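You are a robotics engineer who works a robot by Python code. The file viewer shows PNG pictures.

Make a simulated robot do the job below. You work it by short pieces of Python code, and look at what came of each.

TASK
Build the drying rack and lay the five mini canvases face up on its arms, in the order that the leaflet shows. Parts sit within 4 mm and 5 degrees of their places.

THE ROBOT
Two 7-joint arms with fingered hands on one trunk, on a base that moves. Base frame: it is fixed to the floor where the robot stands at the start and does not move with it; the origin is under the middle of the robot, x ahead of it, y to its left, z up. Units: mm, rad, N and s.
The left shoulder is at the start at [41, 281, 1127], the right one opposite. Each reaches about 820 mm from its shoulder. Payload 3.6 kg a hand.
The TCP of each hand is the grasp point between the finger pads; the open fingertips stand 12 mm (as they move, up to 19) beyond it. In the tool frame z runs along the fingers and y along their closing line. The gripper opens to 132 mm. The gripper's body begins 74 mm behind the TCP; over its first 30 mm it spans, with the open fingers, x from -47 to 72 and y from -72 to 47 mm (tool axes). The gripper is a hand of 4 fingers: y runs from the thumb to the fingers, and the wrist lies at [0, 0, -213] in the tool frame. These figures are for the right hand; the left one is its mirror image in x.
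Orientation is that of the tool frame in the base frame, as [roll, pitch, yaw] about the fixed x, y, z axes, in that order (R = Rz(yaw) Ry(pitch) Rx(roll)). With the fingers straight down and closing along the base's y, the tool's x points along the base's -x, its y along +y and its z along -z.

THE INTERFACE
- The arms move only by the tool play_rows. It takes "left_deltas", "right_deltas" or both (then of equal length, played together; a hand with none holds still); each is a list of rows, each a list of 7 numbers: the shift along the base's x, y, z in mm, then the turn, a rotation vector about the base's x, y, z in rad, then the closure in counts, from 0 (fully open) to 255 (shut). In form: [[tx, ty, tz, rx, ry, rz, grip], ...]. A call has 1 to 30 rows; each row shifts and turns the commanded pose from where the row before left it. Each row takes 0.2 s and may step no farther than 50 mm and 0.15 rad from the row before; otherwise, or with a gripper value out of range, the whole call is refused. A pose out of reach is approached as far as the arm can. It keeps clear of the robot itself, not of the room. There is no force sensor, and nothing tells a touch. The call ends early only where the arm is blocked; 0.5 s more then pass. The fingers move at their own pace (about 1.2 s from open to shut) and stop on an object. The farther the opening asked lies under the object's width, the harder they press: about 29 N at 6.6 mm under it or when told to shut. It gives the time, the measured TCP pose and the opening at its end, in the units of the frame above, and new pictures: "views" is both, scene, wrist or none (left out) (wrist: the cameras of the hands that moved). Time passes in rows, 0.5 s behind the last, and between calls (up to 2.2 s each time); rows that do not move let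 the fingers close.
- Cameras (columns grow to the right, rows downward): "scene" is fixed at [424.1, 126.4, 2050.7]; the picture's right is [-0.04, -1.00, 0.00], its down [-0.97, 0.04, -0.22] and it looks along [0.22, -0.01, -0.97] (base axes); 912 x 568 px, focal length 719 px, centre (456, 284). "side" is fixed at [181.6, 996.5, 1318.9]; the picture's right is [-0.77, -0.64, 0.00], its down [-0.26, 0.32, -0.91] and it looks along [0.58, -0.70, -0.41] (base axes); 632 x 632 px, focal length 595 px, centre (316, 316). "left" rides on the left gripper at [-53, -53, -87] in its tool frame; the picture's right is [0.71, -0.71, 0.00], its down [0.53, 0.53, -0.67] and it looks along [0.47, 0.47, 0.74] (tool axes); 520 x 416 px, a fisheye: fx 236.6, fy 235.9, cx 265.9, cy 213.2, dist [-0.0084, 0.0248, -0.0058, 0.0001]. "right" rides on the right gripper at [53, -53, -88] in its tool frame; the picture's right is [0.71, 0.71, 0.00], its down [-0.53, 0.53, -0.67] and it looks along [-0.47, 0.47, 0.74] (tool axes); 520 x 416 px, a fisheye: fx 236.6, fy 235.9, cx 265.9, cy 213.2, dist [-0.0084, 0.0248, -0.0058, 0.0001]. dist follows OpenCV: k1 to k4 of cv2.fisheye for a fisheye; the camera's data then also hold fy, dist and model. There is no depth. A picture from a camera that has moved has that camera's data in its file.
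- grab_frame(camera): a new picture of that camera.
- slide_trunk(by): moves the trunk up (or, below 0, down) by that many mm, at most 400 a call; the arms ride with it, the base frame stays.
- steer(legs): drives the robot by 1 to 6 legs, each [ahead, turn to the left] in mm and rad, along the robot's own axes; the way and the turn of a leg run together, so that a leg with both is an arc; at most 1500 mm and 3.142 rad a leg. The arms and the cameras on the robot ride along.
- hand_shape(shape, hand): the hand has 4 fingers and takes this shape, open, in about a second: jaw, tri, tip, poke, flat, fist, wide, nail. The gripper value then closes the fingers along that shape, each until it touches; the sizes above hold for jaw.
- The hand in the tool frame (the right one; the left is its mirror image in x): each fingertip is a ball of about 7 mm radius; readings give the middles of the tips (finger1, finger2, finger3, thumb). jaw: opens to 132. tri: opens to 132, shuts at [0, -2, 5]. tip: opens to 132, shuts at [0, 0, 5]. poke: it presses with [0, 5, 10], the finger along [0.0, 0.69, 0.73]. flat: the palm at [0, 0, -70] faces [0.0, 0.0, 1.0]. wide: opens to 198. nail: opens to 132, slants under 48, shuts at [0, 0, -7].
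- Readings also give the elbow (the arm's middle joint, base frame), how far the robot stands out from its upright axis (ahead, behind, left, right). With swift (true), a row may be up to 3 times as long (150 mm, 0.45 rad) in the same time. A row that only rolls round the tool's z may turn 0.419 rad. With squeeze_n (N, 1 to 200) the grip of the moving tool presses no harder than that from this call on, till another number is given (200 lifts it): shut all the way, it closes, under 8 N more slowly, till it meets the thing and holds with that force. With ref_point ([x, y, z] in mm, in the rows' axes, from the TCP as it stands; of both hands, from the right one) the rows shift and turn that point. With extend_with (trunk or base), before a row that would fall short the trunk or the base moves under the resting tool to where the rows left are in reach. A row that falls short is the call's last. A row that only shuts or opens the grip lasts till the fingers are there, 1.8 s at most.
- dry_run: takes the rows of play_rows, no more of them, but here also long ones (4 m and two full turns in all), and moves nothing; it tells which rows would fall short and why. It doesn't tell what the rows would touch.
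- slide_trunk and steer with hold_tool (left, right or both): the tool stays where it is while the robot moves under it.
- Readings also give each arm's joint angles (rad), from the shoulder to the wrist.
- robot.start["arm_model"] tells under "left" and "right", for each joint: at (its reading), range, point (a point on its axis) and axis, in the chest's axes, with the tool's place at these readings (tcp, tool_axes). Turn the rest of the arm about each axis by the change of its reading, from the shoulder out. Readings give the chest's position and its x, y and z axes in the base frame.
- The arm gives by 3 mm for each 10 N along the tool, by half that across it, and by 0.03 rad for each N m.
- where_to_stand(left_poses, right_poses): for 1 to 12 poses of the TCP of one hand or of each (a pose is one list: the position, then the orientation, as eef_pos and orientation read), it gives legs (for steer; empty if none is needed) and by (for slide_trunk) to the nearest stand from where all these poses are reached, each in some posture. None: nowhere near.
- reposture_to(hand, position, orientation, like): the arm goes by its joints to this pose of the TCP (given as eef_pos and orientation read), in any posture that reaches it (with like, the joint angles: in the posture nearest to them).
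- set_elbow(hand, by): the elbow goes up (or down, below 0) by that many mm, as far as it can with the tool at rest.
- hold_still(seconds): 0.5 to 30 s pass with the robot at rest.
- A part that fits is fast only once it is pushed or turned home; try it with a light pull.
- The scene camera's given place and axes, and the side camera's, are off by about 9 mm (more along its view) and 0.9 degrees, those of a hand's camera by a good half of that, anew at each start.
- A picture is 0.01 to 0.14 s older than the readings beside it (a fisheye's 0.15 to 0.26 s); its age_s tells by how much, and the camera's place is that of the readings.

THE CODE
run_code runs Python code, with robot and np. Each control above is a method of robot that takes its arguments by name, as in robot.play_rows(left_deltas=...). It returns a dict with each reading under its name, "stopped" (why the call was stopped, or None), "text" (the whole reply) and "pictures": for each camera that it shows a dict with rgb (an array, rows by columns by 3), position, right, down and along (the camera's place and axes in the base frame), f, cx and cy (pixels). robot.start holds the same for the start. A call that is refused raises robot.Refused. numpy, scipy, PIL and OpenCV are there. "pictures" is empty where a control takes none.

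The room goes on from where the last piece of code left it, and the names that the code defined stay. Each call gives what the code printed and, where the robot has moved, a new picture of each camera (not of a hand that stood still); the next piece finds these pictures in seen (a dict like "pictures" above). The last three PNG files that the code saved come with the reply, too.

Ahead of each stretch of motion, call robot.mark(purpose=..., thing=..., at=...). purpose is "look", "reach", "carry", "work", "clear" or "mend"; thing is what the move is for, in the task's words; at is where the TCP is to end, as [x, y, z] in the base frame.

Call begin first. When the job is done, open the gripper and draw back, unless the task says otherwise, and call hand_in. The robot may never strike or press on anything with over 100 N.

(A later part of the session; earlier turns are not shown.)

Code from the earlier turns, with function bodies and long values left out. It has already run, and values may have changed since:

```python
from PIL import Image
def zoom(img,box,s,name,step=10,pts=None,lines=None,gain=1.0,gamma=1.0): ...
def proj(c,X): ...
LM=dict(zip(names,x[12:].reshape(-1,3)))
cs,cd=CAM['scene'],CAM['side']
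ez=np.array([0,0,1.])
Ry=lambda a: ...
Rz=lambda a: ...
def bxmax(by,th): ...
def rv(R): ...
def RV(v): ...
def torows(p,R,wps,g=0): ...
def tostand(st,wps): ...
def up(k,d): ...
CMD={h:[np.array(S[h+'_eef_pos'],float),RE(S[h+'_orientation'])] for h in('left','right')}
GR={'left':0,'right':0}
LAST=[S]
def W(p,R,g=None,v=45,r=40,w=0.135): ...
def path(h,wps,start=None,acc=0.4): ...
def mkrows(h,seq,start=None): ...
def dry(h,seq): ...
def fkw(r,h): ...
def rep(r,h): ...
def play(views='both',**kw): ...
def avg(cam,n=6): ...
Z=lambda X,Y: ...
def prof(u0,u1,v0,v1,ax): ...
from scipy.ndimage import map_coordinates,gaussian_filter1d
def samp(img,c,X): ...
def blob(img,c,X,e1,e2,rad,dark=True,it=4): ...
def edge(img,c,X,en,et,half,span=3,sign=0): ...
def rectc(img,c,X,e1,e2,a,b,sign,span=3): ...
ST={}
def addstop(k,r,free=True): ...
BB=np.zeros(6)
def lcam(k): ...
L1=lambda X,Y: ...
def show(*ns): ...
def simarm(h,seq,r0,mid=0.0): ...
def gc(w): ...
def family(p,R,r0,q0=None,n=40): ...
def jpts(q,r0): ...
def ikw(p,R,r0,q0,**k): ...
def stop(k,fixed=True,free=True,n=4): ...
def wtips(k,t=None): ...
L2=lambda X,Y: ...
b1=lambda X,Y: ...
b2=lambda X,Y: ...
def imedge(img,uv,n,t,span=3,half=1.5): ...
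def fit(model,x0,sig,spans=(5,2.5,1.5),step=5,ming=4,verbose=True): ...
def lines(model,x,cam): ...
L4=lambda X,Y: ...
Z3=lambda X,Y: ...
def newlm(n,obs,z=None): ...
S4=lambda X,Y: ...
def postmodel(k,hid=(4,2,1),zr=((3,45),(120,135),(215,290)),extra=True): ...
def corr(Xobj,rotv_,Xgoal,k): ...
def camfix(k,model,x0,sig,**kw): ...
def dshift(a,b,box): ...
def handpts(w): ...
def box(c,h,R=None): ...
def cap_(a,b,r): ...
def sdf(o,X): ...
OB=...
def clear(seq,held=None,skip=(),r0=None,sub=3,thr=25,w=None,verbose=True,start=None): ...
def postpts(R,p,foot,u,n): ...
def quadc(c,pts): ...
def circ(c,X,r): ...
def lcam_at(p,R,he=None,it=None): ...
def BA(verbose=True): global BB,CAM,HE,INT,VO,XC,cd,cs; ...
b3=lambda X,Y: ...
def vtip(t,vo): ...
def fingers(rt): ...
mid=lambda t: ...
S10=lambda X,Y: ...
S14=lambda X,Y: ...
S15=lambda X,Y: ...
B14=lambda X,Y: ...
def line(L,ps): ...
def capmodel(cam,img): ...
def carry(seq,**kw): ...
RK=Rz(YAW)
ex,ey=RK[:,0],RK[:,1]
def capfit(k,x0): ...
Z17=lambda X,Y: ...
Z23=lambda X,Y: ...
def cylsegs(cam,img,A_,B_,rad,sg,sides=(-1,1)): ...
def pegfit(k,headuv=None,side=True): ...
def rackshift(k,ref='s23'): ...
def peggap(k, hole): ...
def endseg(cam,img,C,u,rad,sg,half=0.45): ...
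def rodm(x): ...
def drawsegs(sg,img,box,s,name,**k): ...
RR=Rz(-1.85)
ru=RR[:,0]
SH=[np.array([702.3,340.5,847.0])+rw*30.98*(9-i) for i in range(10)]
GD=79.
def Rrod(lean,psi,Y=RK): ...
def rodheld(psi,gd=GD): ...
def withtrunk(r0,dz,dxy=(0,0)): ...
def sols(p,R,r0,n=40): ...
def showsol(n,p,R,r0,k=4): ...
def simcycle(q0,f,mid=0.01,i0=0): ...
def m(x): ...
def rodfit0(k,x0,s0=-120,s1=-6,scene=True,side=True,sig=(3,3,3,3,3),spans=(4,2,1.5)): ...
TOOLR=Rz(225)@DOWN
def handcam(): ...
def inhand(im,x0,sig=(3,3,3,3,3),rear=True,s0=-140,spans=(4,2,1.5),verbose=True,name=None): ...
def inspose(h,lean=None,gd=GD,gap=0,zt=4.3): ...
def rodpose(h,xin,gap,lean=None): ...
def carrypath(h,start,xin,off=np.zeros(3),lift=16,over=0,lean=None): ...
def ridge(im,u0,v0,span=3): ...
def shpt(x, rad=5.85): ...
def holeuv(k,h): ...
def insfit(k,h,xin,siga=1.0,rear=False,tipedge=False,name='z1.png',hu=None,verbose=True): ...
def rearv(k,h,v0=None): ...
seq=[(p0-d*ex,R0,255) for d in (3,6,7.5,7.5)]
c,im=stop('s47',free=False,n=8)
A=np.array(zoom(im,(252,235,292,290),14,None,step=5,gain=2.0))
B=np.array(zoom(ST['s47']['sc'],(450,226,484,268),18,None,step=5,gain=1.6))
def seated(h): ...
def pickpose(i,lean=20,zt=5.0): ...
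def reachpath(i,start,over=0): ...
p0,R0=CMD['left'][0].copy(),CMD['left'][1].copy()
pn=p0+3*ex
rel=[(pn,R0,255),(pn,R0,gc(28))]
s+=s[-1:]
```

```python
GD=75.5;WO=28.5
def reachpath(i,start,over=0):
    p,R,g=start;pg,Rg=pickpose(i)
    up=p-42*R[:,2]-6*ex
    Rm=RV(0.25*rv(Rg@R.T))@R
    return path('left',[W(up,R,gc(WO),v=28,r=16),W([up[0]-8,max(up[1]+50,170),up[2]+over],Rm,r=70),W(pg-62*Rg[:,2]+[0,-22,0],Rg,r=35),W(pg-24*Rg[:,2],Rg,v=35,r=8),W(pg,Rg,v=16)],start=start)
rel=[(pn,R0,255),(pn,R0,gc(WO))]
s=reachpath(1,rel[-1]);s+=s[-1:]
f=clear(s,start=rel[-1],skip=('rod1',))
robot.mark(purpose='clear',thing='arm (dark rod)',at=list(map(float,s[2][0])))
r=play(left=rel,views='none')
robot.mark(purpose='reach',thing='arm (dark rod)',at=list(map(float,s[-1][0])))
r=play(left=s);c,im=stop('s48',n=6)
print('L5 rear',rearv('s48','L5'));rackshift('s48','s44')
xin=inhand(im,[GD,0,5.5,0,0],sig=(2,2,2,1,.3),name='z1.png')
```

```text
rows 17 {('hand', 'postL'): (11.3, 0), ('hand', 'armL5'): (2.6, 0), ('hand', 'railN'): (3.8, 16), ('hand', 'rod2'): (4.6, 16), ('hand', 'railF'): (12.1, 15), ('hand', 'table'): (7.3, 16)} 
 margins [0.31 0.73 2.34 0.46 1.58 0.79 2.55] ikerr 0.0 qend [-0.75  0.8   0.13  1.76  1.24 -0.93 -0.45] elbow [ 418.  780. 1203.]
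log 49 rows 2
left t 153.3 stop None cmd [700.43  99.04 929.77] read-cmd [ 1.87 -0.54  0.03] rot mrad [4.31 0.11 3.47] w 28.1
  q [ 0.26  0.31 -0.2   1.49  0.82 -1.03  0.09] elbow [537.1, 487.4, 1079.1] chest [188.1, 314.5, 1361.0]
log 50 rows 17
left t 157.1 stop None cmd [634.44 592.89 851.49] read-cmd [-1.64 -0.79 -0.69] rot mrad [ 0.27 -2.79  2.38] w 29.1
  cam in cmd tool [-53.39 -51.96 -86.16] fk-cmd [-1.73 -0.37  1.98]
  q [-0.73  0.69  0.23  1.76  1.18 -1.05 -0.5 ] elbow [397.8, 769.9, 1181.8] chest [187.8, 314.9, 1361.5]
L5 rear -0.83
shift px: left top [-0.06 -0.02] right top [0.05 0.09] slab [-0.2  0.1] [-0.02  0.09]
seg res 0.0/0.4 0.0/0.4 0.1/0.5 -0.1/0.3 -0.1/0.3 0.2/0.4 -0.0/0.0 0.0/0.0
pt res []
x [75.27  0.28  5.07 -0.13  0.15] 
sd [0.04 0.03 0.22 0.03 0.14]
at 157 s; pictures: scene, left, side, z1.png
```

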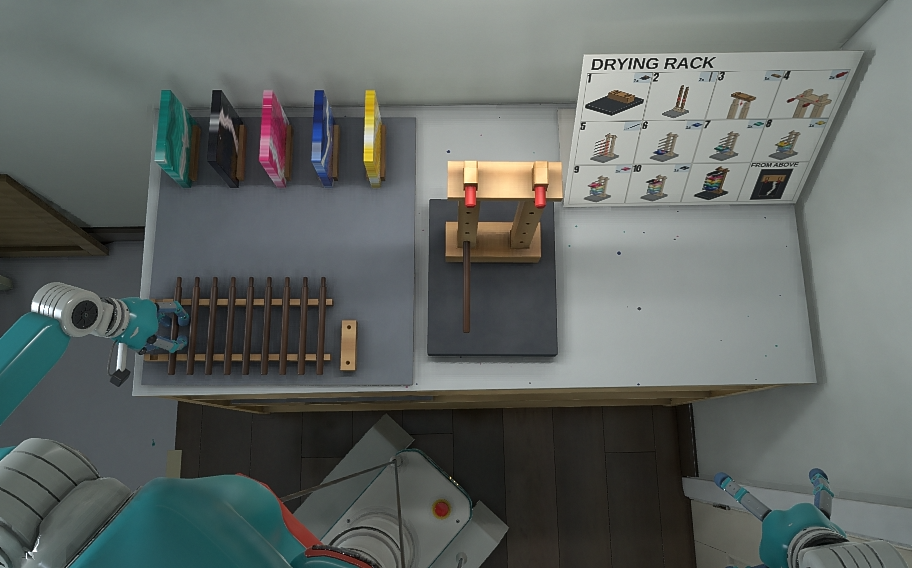

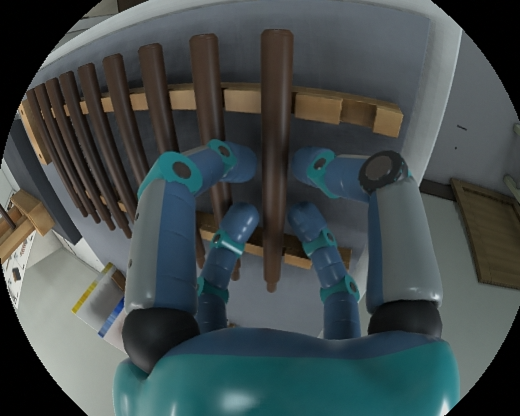

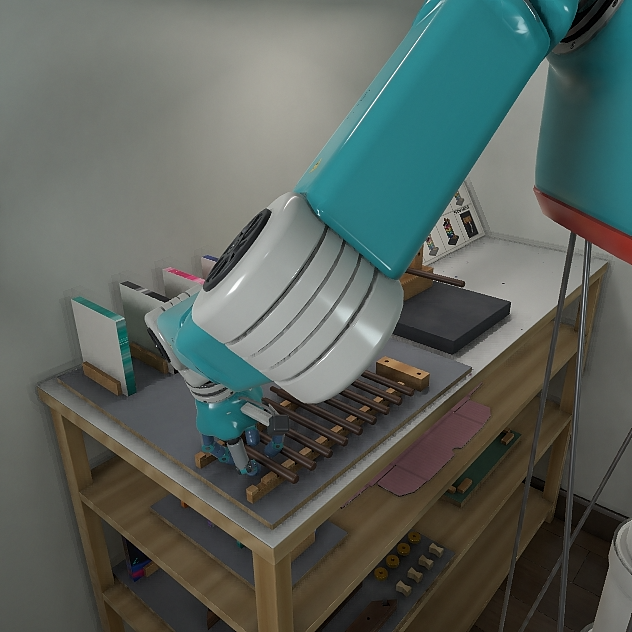

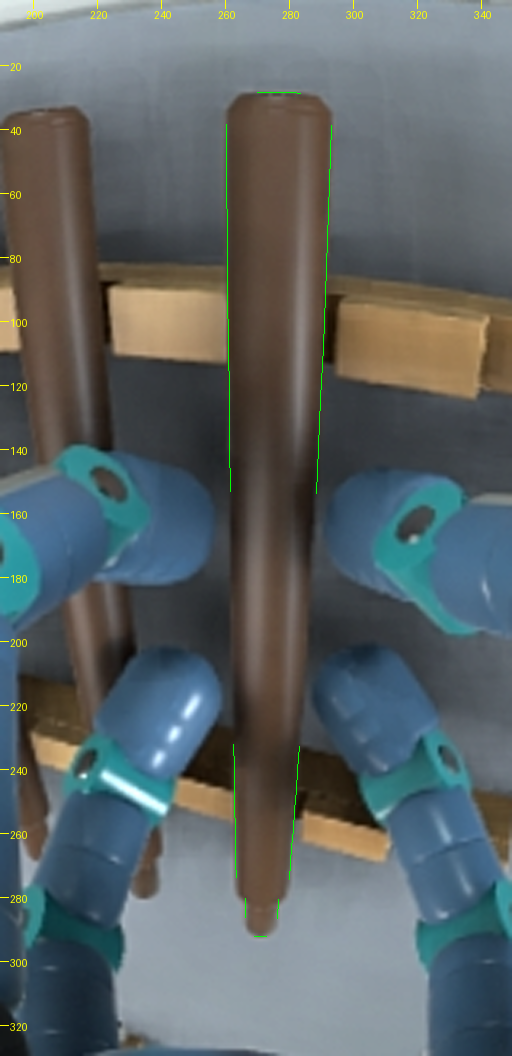

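```python
p0,R0=CMD['left'][0].copy(),CMD['left'][1].copy();pg=p0-0.9*R0[:,2]
r=play(left=[(pg,R0,GR['left']),(pg,R0,255)],squeeze_n=8);c,im=stop('s49',fixed=False,n=6)
print(ST['s49']['tips'])
xin=inhand(im,[GD,0,5.8,0,0],sig=(2,2,2,1,.3),name='z1.png')
def heldx(xin): return rodheld(225,xin[0])
s=carrypath('R5',(*CMD['left'],255),xin,over=34)
f=clear(s,held=heldx(xin),skip=('rod1',),w=18)
pi,Ri=rodpose('R5',xin,0)
s2=path('left',[W(pi,Ri,v=10)],start=s[-1]);f=clear(s2,r0=f,start=s[-1],skip=('rod1',),w=WO)
s3=reachpath(2,(pi,Ri,gc(WO)),over=10);clear(s3,r0=f,start=(pi,Ri,gc(WO)),skip=('rod1','rod2'));
```

```text
log 51 rows 2
left t 158.5 stop None cmd [634.45 593.2  852.34] read-cmd [ 1.55 -0.1   0.96] rot mrad [ 0.27 -2.79  2.38] w 19.8
  cam in cmd tool [-53.34 -52.77 -86.76] fk-cmd [-1.68 -0.37  1.98]
  q [-0.73  0.69  0.23  1.76  1.18 -1.05 -0.5 ] elbow [397.6, 767.2, 1180.5] chest [187.8, 314.9, 1361.5]
[[-13.6   0.2   4.3]
 [ -0.1  14.5   3.8]
 [ 14.4  -0.3   3.5]
 [  0.4 -14.8   3.6]]
seg res -0.0/0.6 0.1/0.6 0.0/0.4 -0.0/0.3 -0.1/0.4 0.2/0.7 0.0/0.0 0.1/0.2
pt res []
x [74.71  0.31  4.34 -0.77 -0.36] 
sd [0.05 0.03 0.24 0.03 0.16]
rows 18 {('hand', 'table'): (11.5, 0), ('hand', 'rod2'): (8.7, 0), ('hand', 'railF'): (16.4, 0), ('hand', 'railN'): (8.4, 0), ('held', 'table'): (17.3, 0), ('held', 'rod2'): (20.4, 0), ('held', 'railF'): (-1.3, 0), ('held', 'railN'): (-1.3, 0), ('hand', 'armL5'): (11.3, 14), ('held', 'postL'): (22.1, 13), ('held', 'armL5'): (21.1, 13), ('held', 'postR'): (16.4, 16), ('arm', 'postL'): (53.1, 16)} 
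 margins [0.39 0.6  2.17 0.45 1.59 0.85 2.51] ikerr 0.0 qend [ 0.41  0.21 -0.4   1.34  0.71 -0.91  0.29] elbow [ 538.  428. 1091.]
rows 5 {('hand', 'armL5'): (20.2, 4), ('arm', 'cap'): (39.1, 4), ('arm', 'postL'): (23.2, 4), ('arm', 'pegL'): (57.7, 4)} 
 margins [1.57 0.62 2.15 1.18 2.03 1.1  2.72] ikerr 0.0 qend [ 0.48  0.26 -0.42  1.23  0.83 -0.87  0.23] elbow [ 563.  422. 1107.]
rows 18 {('hand', 'armL5'): (8.7, 3), ('arm', 'cap'): (37.5, 0), ('arm', 'postL'): (28.7, 0), ('arm', 'pegL'): (56.7, 0), ('hand', 'railN'): (3.8, 17), ('hand', 'table'): (7.3, 17), ('hand', 'rod3'): (4.6, 17), ('hand', 'railF'): (12.1, 17)} 
 margins [0.35 0.69 2.14 0.43 1.56 0.9  2.59] ikerr 0.0 qend [-0.69  1.04 -0.13  1.8   1.27 -0.7  -0.22] elbow [ 474.  785. 1238.]
at 158 s; pictures: scene, left, side, z1.png
```

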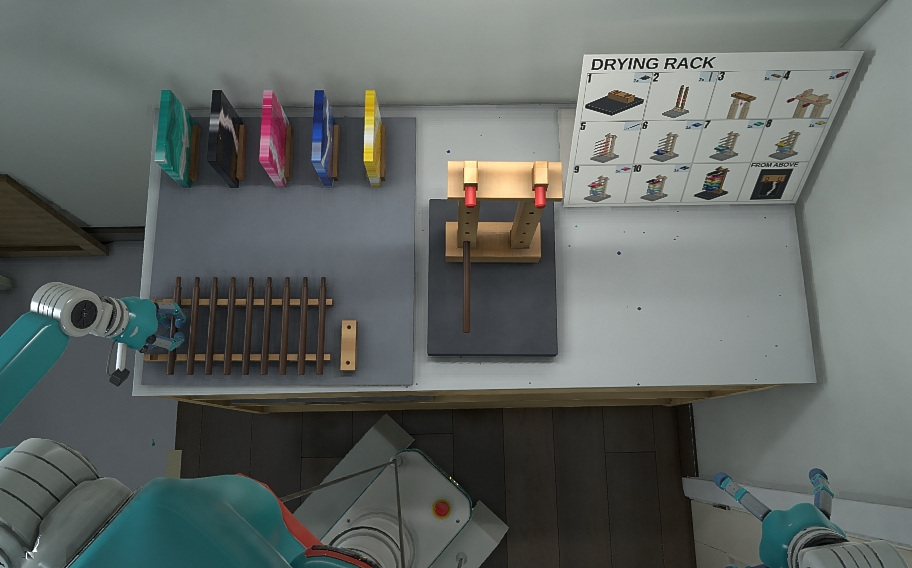

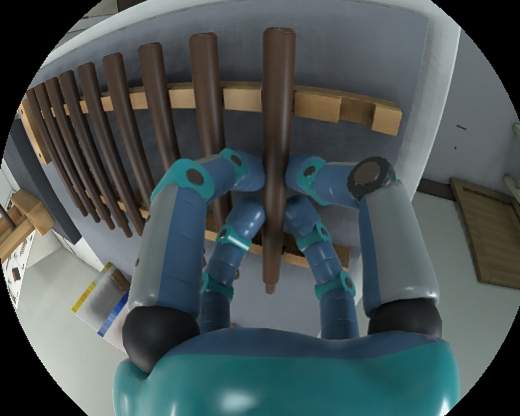

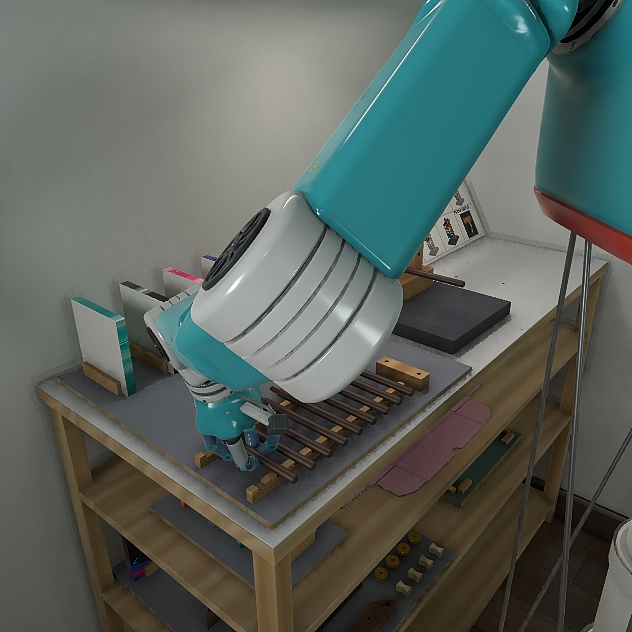

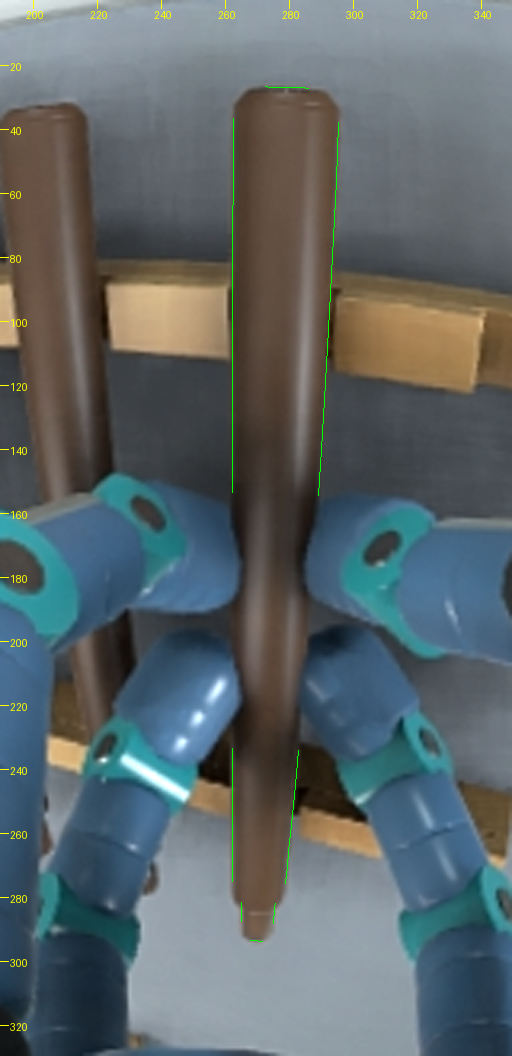

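```python
r=robot.hold_still(seconds=1.0);LAST[0]=r
c,im=stop('s50',fixed=False,n=6);print(r['clock'],ST['s50']['tips'],r['left_gripper_width'])
xin=inhand(im,xin,sig=(2,2,2,1,.3),name='z1.png')
print('tip shift px',dshift(ST['s49']['img'],im,(256,278,284,300)))
```

```text
159.5 [[-13.6   0.2   4.3]
 [ -0.1  14.5   3.8]
 [ 14.4  -0.3   3.5]
 [  0.4 -14.8   3.6]] 19.6
seg res -0.0/0.4 0.0/0.3 0.1/0.3 0.0/0.3 -0.1/0.4 0.1/0.7 -0.0/0.0 0.0/0.2
pt res []
x [74.72  0.26  4.26 -0.72 -0.33] 
sd [0.05 0.03 0.21 0.03 0.14]
tip shift px [0.03 0.03]
at 159 s; pictures: scene, side, z1.png
```

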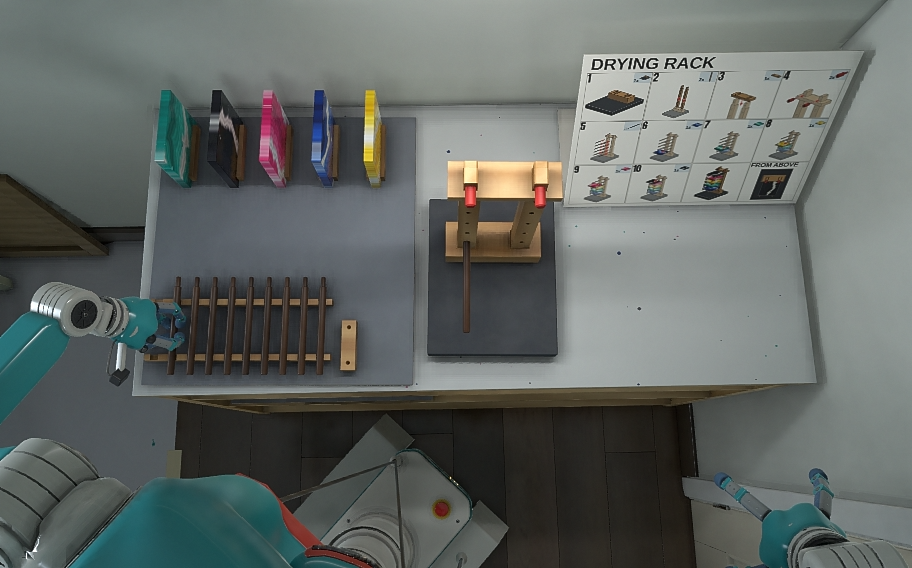

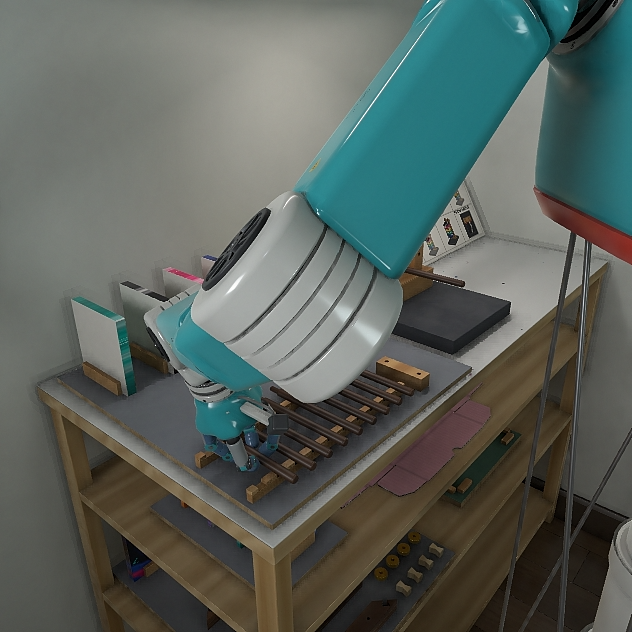

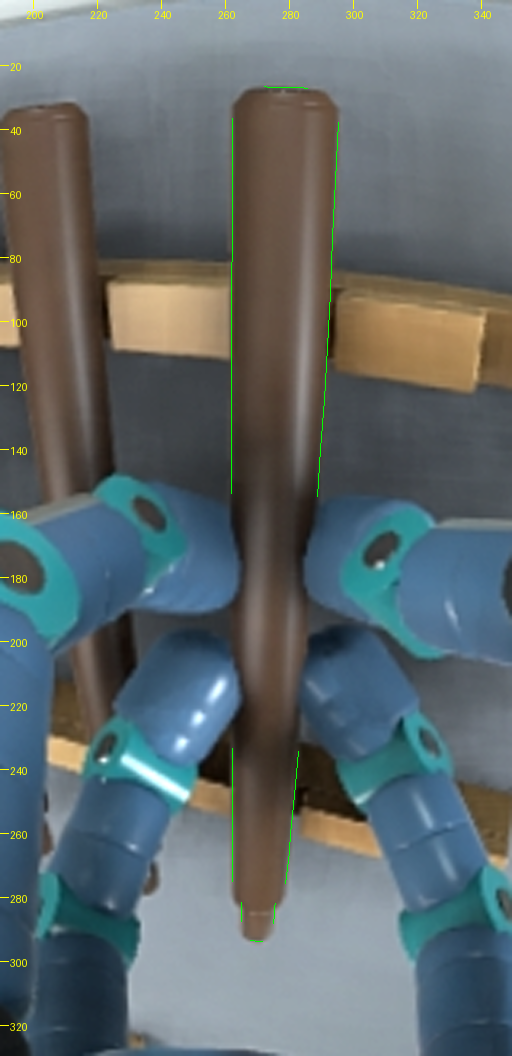

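```python
OB.pop('rod1',None)
s=carrypath('R5',(*CMD['left'],255),xin,over=38)
f=clear(s,held=heldx(xin),w=18,skip=('railF','railN','table'))
robot.mark(purpose='carry',thing='arm (dark rod)',at=list(map(float,rodpose('R5',xin,0)[0])))
r=carry(s);c,im=stop('s51',n=12)
F=insfit('s51','R5',xin,siga=.5,rear=True,name='z2.png')
def tipview(k,h,name='z1.png'):
    uv=proj(cs,LM[h]);A=np.array(zoom(ST[k]['img'],(250,262,290,316),14,None,step=5,gain=2.0));B=np.array(zoom(ST[k]['sc'],(uv[0]-17,uv[1]-14,uv[0]+17,uv[1]+29),18,None,step=5,gain=1.6))
    Image.fromarray(np.concatenate([A[:756],B[:756]],1)).save(name)
tipview('s51','R5')
```

```text
rows 18 {('hand', 'rod2'): (8.7, 0), ('held', 'rod2'): (20.4, 0), ('hand', 'armL5'): (13.9, 14), ('held', 'postL'): (21.9, 13), ('held', 'armL5'): (24.8, 13), ('held', 'postR'): (16.4, 16), ('arm', 'postL'): (53.2, 16)} 
 margins [0.39 0.6  2.16 0.45 1.59 0.84 2.51] ikerr 0.0 qend [ 0.41  0.21 -0.4   1.34  0.71 -0.91  0.29] elbow [ 538.  428. 1091.]
log 52 rows 18
left t 163.5 stop None cmd [640.72  10.13 928.31] read-cmd [ 0.48  0.17 -0.51] rot mrad [ 0.1   4.61 -3.23] w 19.2
  cam in cmd tool [-52.31 -51.57 -88.2 ] fk-cmd [0.22 0.1  1.61]
  q [ 0.38  0.13 -0.3   1.35  0.66 -0.97  0.21] elbow [520.2, 416.6, 1083.9] chest [189.4, 315.0, 1361.6]
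seg res 0.0/0.1 -0.0/0.1 -0.1/0.5 0.0/0.0 -0.0/0.1 0.4/0.7 -0.1/0.2 -1.0/0.8 0.1/0.8 0.4/0.1 0.9/0.9 -0.2/0.8 1.1/0.8 0.0/0.1
pt res [[-0.0, 0.0], [0.0, 0.3]]
x [74.92  0.18  5.23 -0.91 -1.29 -2.64  0.13  1.43 -0.   -0.    0.   -0.1   0.1  -0.15  5.99  4.4  15.01] 
sd [0.05 0.04 0.4  0.04 0.27 0.45 0.25 0.51 0.   0.   0.   0.4  0.23 0.31 0.04 0.16 0.14]
hole uv [270.3  299.72] sh v 284.925352112676 in hand [74.92  0.18  5.23 -0.91 -1.29] 
tip-hole (rack axes) [-18.36   0.32   1.99] in hand axes [-18.39  -0.94   1.53] rod yaw,pitch deg [ 0.55 -0.79]
at 163 s; pictures: scene, left, side, z2.png, z1.png
```

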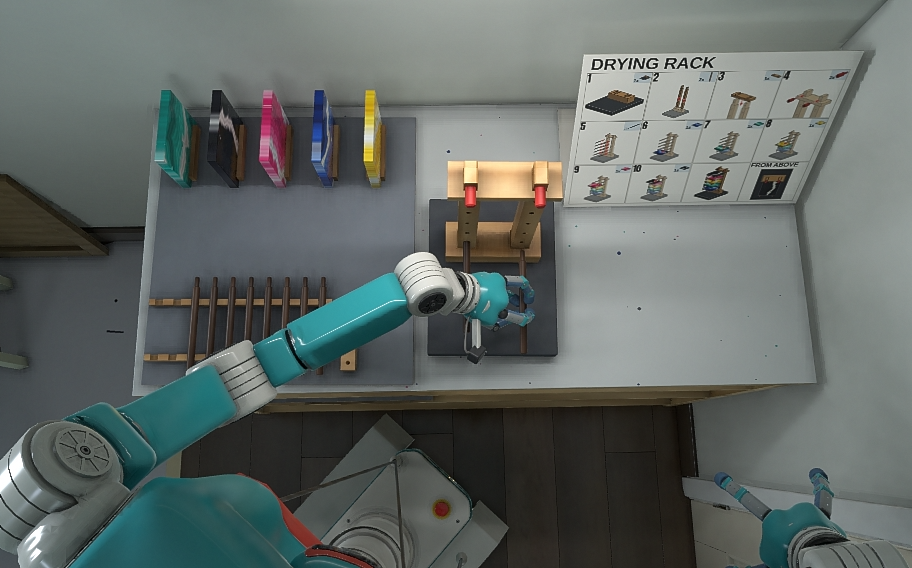

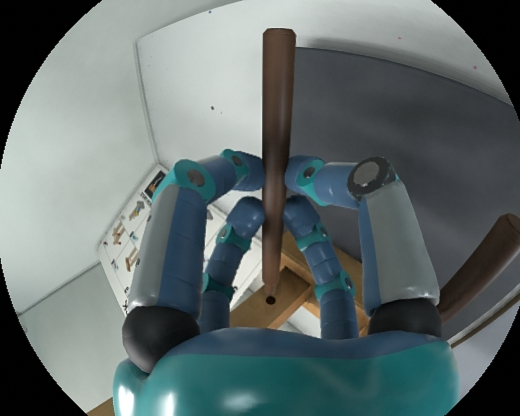

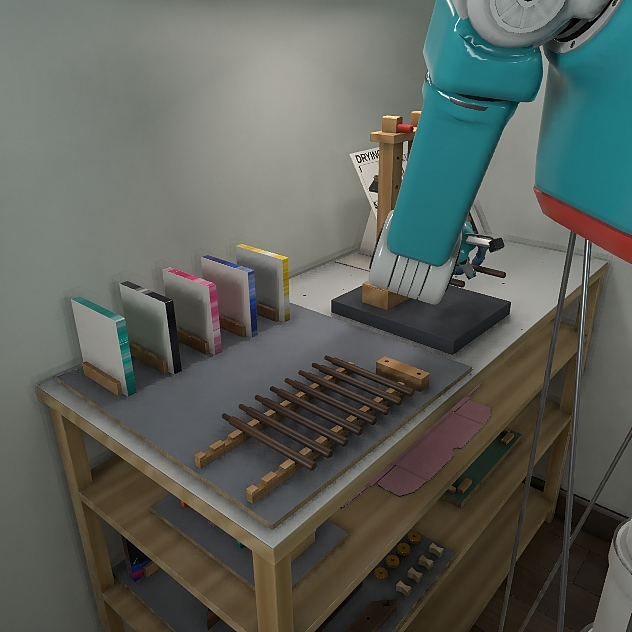

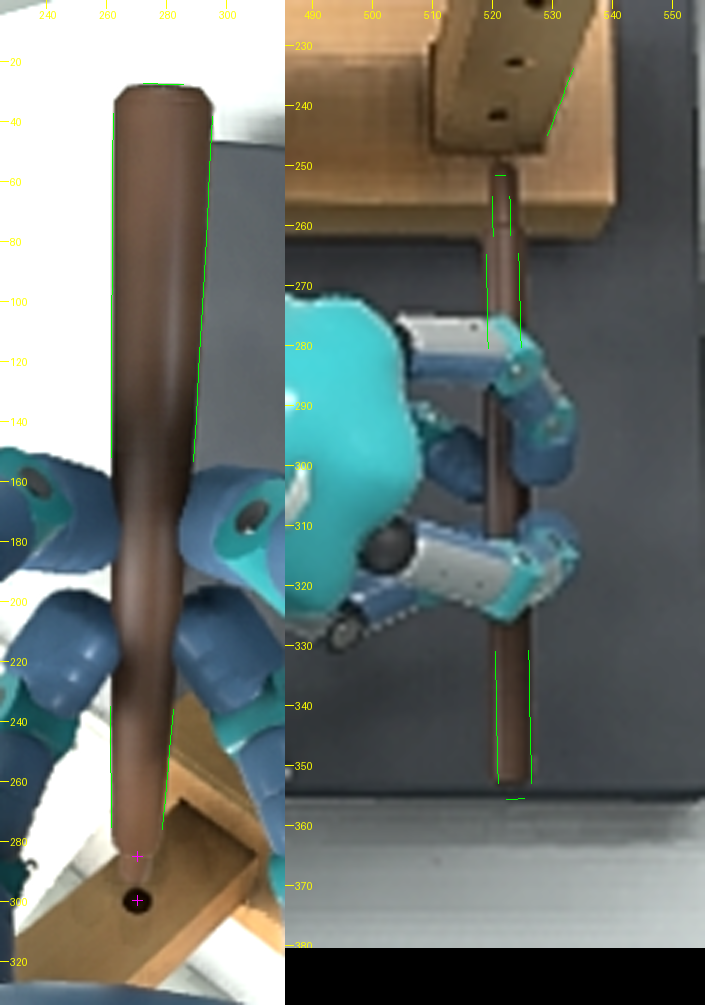

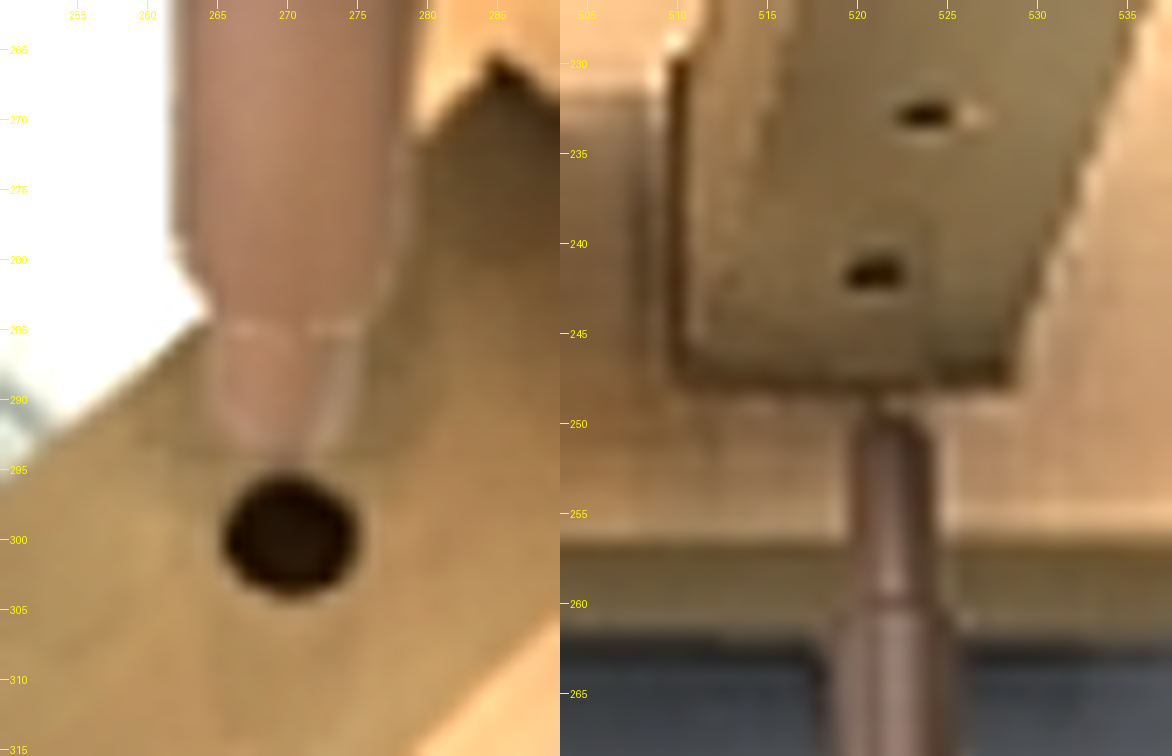

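```python
def rearv(k,h,c0=0):
    sc=ST[k]['sc'].astype(float);X=LM[h]-(149.6+c0)*ex+[0,0,-4.8];uv=proj(cs,X);dv=proj(cs,X-ex)-uv
    t=np.arange(-10,10.01,0.2);P=uv+t[:,None]*dv;g=0
    for du in(-1,0,1): g=g+map_coordinates((sc[...,0]-sc[...,2])/(sc.sum(2)+30),[P[:,1],P[:,0]+du],order=1)/3
    d=-np.gradient(gaussian_filter1d(g,3));i=np.argmax(d);w=np.clip(d-0.4*d[i],0,None)*(np.abs(t-t[i])<3.5)
    return round(c0+float((t*w).sum()/w.sum()),2)
print([rearv(k,'L5',c0) for k,c0 in(('s43',30),('s44',23),('s45',8),('s46',0),('s47',0),('s48',0),('s51',0))],rearv('s51','R5',34))
HOME0=rearv('s48','L5')
def insfit(k,h,xin,gap=None,sgap=.35,siga=.5,rear=True,name='z1.png',hu=None,verbose=False,scsides=True,ssc=1.):
    im=ST[k]['img'];sc=ST[k]['sc'];p0=ST[k]['pc']+BB[:3];p0=(p0+ST[k]['pr'])/2;R0=RV(0.3*rv(ST[k]['Rr']@ST[k]['Rc'].T))@ST[k]['Rc'];hc=handcam()
    hu=holeuv(k,h) if hu is None else np.array(hu,float)
    uv=proj(hc,shpt(xin));vs=ridge(im,*uv)-0.3
    def parts(x):
        p=p0+x[5:8];R=RV(x[8:11])@R0;Rh=R@TOOLR.T;ut=Rz(x[3])@Ry(x[4])@np.array([1.,0,0]);G=np.array([0,x[1],-x[2]])
        H=LM[h]+RK@x[11:14];return p,R,Rh,ut,G,H
    def mm(x):
        p,R,Rh,ut,G,H=parts(x);a=x[0];T=lambda s:G+ut*s;Tw=lambda s:p+Rh@T(s);u=Rh@ut
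        sg=cylsegs(hc,im,T(max(a-146,-80)),T(-22),x[14],.15)+cylsegs(hc,im,T(30),T(a-4),x[14],.3)
        if rear: sg+=endseg(hc,im,T(a-149.6),-ut,5,.2)
        if scsides: sg+=cylsegs(cs,sc,Tw(a-144),Tw(-38),x[15],.3*ssc)+cylsegs(cs,sc,Tw(a+2),Tw(a+13),x[15]-2,.3*ssc)
        for sn in((1,-1) if h[0]=='L' else (-1,)):
            sg.append((cs,sc,H+sn*x[16]*ey+ez*(-20 if h[1]=='5' else 2),H+sn*x[16]*ey+ez*(45 if h[1]!='1' else 18),.25))
        s=proj(hc,shpt(x))
        pts=[(lcam_at(p,R),H,hu,.15),(hc,shpt(x),np.array([s[0],vs]),.3)]
        if gap is not None:
            e=(H-Tw(a))@ex-gap+0.16*(Tw(a-150)-H)[2]*-1;q=proj(cs,H);pts.append((cs,H,q+[0,e],sgap))
        return sg,pts
    x=fit(mm,np.r_[xin,np.zeros(9),5.9,5.7,15.35],[siga,.3,.4,.3,.6,.7,.7,.7,.003,.003,.003,.3,.4,.25,.1,.15,.1],spans=(2,1.2),step=2,ming=2,verbose=verbose)
    p,R,Rh,ut,G,H=parts(x);u=Rh@ut;tip=p+Rh@(G+ut*(x[0]+18));d=(tip-H)@RK
    print('hole uv',hu,'sh v %.2f'%vs,'in hand',x[:5],'dp',x[5:8],'dH',x[11:14],'\ntip-hole (rack axes)',d,'in hand axes',(tip-H)@Rh,'rod yaw,pitch deg',np.degrees([u@ey,-u@ez]))
    ST[k]['p'],ST[k]['R']=p,R
    if name:
        A=np.array(drawsegs(mm(x)[0],im,(225,0,320,335),3,None,step=20,gain=1.5,pts=[hu,(hu[0],vs)]));uv=proj(cs,H)
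        B=np.array(drawsegs(mm(x)[0],sc,(uv[0]-35,uv[1]-18,uv[0]+35,uv[1]+140),6,None,gain=1.3))
        hh=max(len(A),len(B));Image.fromarray(np.concatenate([np.pad(Z,((0,hh-len(Z)),(0,0),(0,0))) for Z in(A,B)],1)).save(name)
    return dict(x=x,tip=tip,u=u,H=H,d=d,k=k)
g=rearv('s51','R5',34)-HOME0;print('gap',g)
F0=insfit('s51','R5',xin,name=None,scsides=False)
F=insfit('s51','R5',xin,gap=g,verbose=True)
```

```text
[30.68, 22.7, 6.84, -1.64, -0.35, -0.44, -0.77] 33.07
gap 33.51
hole uv [270.3  299.73] sh v 284.93 in hand [74.97  0.12  4.41 -0.88 -0.45] dp [ 0.03 -0.53  0.67] dH [ 0.02  0.33 -0.06] 
tip-hole (rack axes) [-15.73  -0.92   0.64] in hand axes [-15.74  -0.93  -0.31] rod yaw,pitch deg [-0.13 -0.17]
seg res 0.0/0.2 -0.0/0.1 0.0/0.3 -0.0/0.0 -0.0/0.1 -0.2/0.3 0.1/0.1 -0.7/0.8 -0.3/0.7 0.1/0.1
pt res [[0.0, 0.0], [0.0, -0.1], [0.0, 0.0]]
x [74.97  0.12  4.48 -0.89 -0.42  0.31 -0.95  0.59 -0.   -0.    0.    0.05  0.17 -0.04  5.91  5.07 15.32] 
sd [0.04 0.04 0.3  0.04 0.24 0.4  0.24 0.45 0.   0.   0.   0.28 0.22 0.25 0.03 0.18 0.1 ]
hole uv [270.3  299.73] sh v 284.93 in hand [74.97  0.12  4.48 -0.89 -0.42] dp [ 0.31 -0.95  0.59] dH [ 0.05  0.17 -0.04] 
tip-hole (rack axes) [-15.47  -1.17   0.47] in hand axes [-15.48  -0.97  -0.6 ] rod yaw,pitch deg [-0.1  -0.15]
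at 163 s; pictures: z1.png
```

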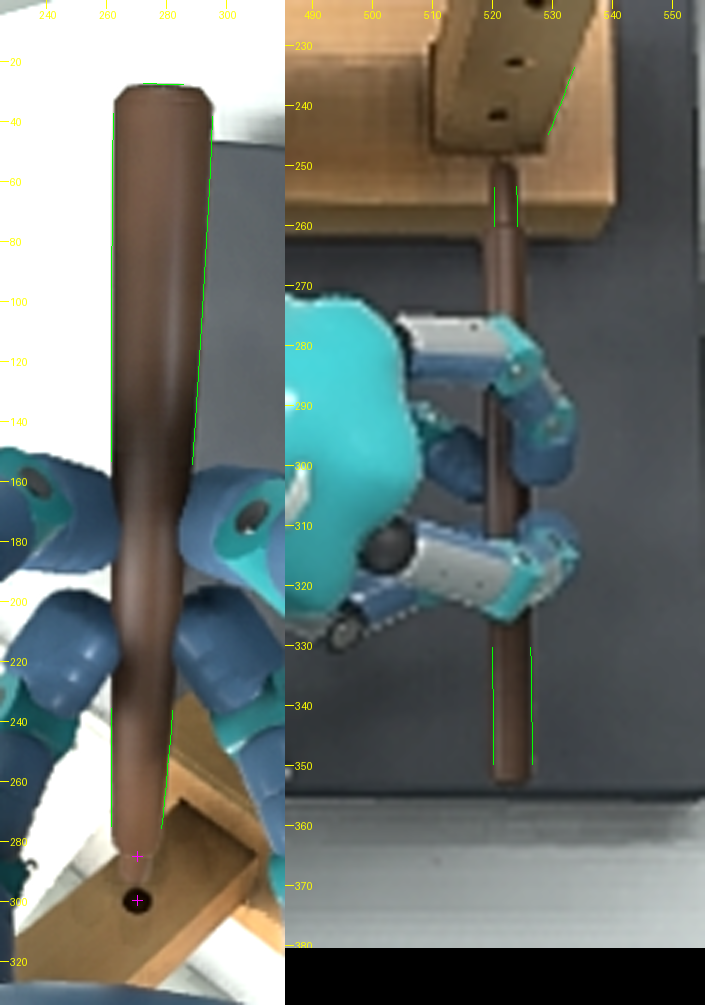

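```python
def approach(F,gap=3.0,extra=np.zeros(3)):
    p1,R1=corr(F['tip'],np.cross(ex,F['u'])*(np.degrees(np.linalg.norm(np.cross(ex,F['u'])))>0.4),F['H']-gap*ex+extra,F['k'])
    seq=path('left',[W(p1-5*ex,R1,v=8,r=2),W(p1,R1,v=7)],acc=.5);seq+=seq[-1:]
    return carry(seq)
def holeuv2(k,h,guess):
    """centre of a hole whose near rim is hidden by the spigot: from its far rim and flanks"""
    c=lcam(k);im=ST[k]['img'];g=im.astype(float).mean(2);X0=LM[h];uv0=proj(c,X0)
    X0=X0+np.linalg.lstsq(np.array([proj(c,X0+ey)-uv0,proj(c,X0+ez)-uv0]).T,np.array(guess)-uv0,rcond=None)[0]@np.array([ey,ez])
    up=-ST[k]['R'][:,2];up=up-ex*(up@ex);up/=np.linalg.norm(up);la=np.cross(up,ex);o=np.zeros(2)
    for it in range(3):
        A=[];b=[]
        for th in np.radians(np.arange(-70,71,10)):
            n=np.cos(th)*up+np.sin(th)*la;s=np.arange(2.2,6.6,.1);uv=proj(c,X0+s[:,None]*n);v=map_coordinates(g,[uv[:,1],uv[:,0]],order=1)
            d=np.gradient(gaussian_filter1d(v,2));i=np.argmax(d);w=np.clip(d-0.5*d[i],0,None)*(np.abs(s-s[i])<1.2)
            A.append([np.cos(th),np.sin(th)]);b.append((s*w).sum()/w.sum()-HRAD)
        o=np.linalg.lstsq(np.array(A),np.array(b),rcond=None)[0];X0=X0+o[0]*up+o[1]*la
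    return proj(c,X0)
HRAD=4.1
for k,h,u in(('s43','L5',(270.8,282.66)),('s51','R5',(270.3,299.73))): print(holeuv2(k,h,u)-u)
r=approach(F);c,im=stop('s52',n=12)
hu=holeuv2('s52','R5',proj(c,F['H']));g=rearv('s52','R5',21)-HOME0;print('gap',g)
F=insfit('s52','R5',F['x'][:5],gap=g,hu=hu,name=None);tipview('s52','R5')
```

```text
[-0.06 -0.06]
[0.   0.07]
log 53 rows 4
left t 164.8 stop None cmd [653.23  10.83 927.84] read-cmd [ 1.27 -1.93  0.16] rot mrad [ 0.1   4.61 -3.23] w 19.6
  cam in cmd tool [-53.1  -51.98 -86.73] fk-cmd [-0.33 -0.52  1.56]
  q [ 0.4   0.14 -0.28  1.31  0.69 -0.97  0.18] elbow [526.4, 415.6, 1089.5] chest [189.4, 315.0, 1361.6]
gap 20.71
hole uv [269.16 292.42] sh v 285.41 in hand [74.96  0.13  4.46 -0.9  -0.52] dp [ 0.47 -0.46 -0.05] dH [0.1  0.04 0.04] 
tip-hole (rack axes) [-2.48 -0.34 -0.34] in hand axes [-2.48  0.03 -0.5 ] rod yaw,pitch deg [-0.07 -0.18]
at 165 s; pictures: scene, left, side, z1.png
```

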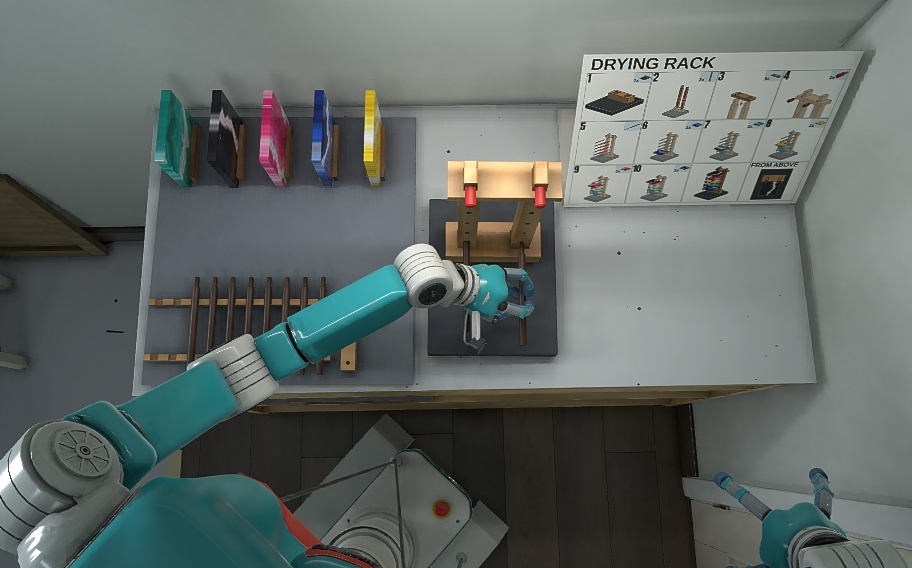

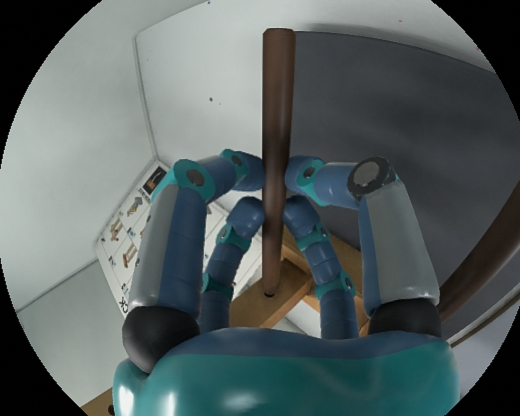

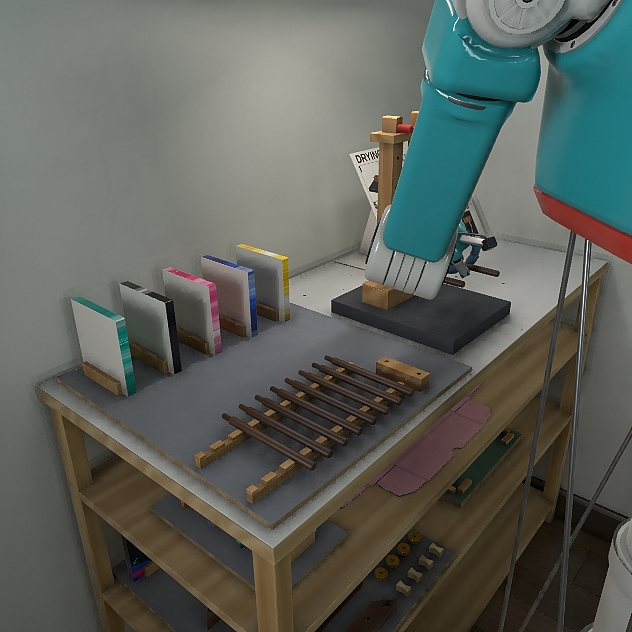

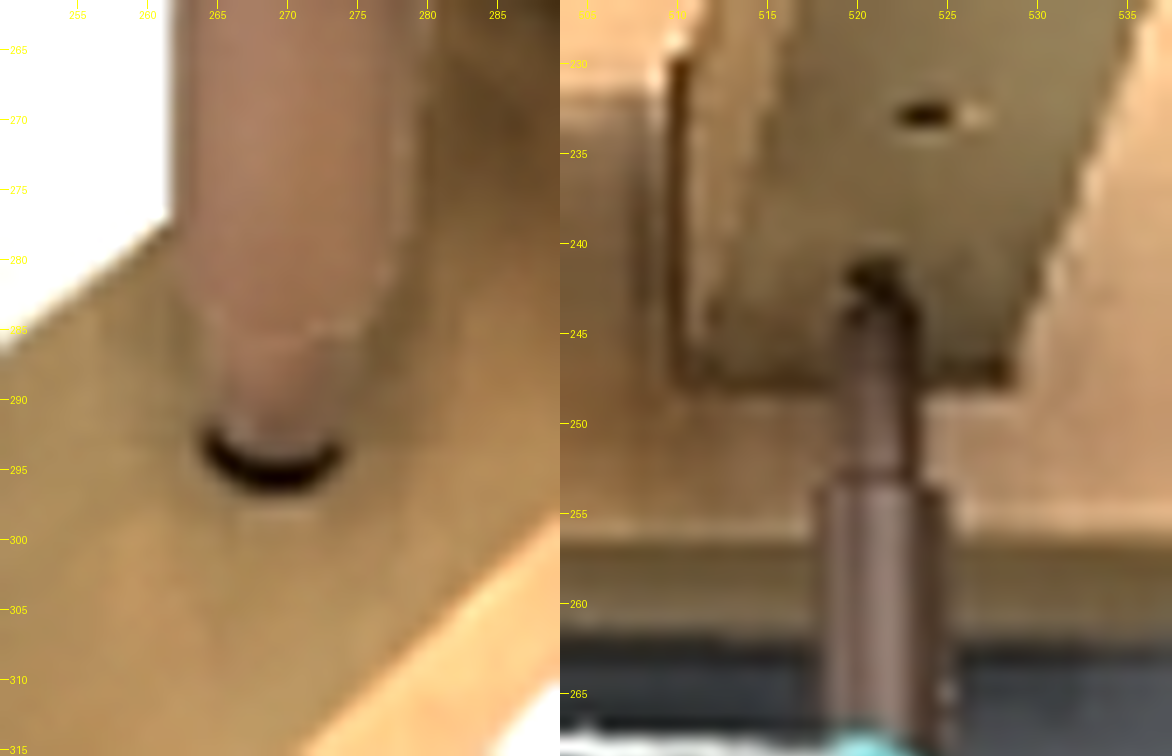

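```python
def sway(h): return (LM[h][2]-862)/331*4.8
def enter(F,depth=6.5):
    d=F['tip']-F['H'];gap=-(d@ex);p0,R0=CMD['left'][0].copy(),CMD['left'][1].copy();pf=p0-0.9*(d-ex*(d@ex))+gap*ex
    n=int(np.ceil((depth+0.5)/3.3));seq=[(pf+s*ex,R0,255) for s in np.linspace(-0.5,depth,n+1)];seq+=seq[-1:]
    carry(seq);return pf   # commanded pose with the tip on the face
def shoulderv(k,F): 
    uv=proj(handcam(),shpt(F['x']));return ridge(ST[k]['img'],*uv)-0.3-uv[1]
robot.mark(purpose='work',thing='arm (dark rod)',at=list(map(float,CMD['left'][0]+20.5*ex)))
pf=enter(F,7);c,im=stop('s53',free=False,n=8)
print((ST['s53']['pr']-ST['s53']['pc']-BB[:3])@RK,'gap',rearv('s53','R5',10)-HOME0);rackshift('s53','s52');tipview('s53','R5')
```

```text
log 54 rows 5
left t 166.3 stop None cmd [662.71  10.77 928.15] read-cmd [ 0.29 -0.37  0.05] rot mrad [ 0.1   4.61 -5.23] w 19.5
  cam in cmd tool [-52.97 -52.4  -87.25] fk-cmd [-1.04 -0.67  2.33]
  q [ 0.42  0.15 -0.28  1.28  0.71 -0.96  0.16] elbow [534.1, 416.8, 1091.3] chest [189.0, 315.0, 1361.6]
[-0.18  0.15 -0.15] gap 11.709999999999999
shift px: left top [-0.19 -0.05] right top [-0.22 -2.66] slab [0.02 0.  ] [-0.02 -0.28]
at 166 s; pictures: scene, left, side, z1.png
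```

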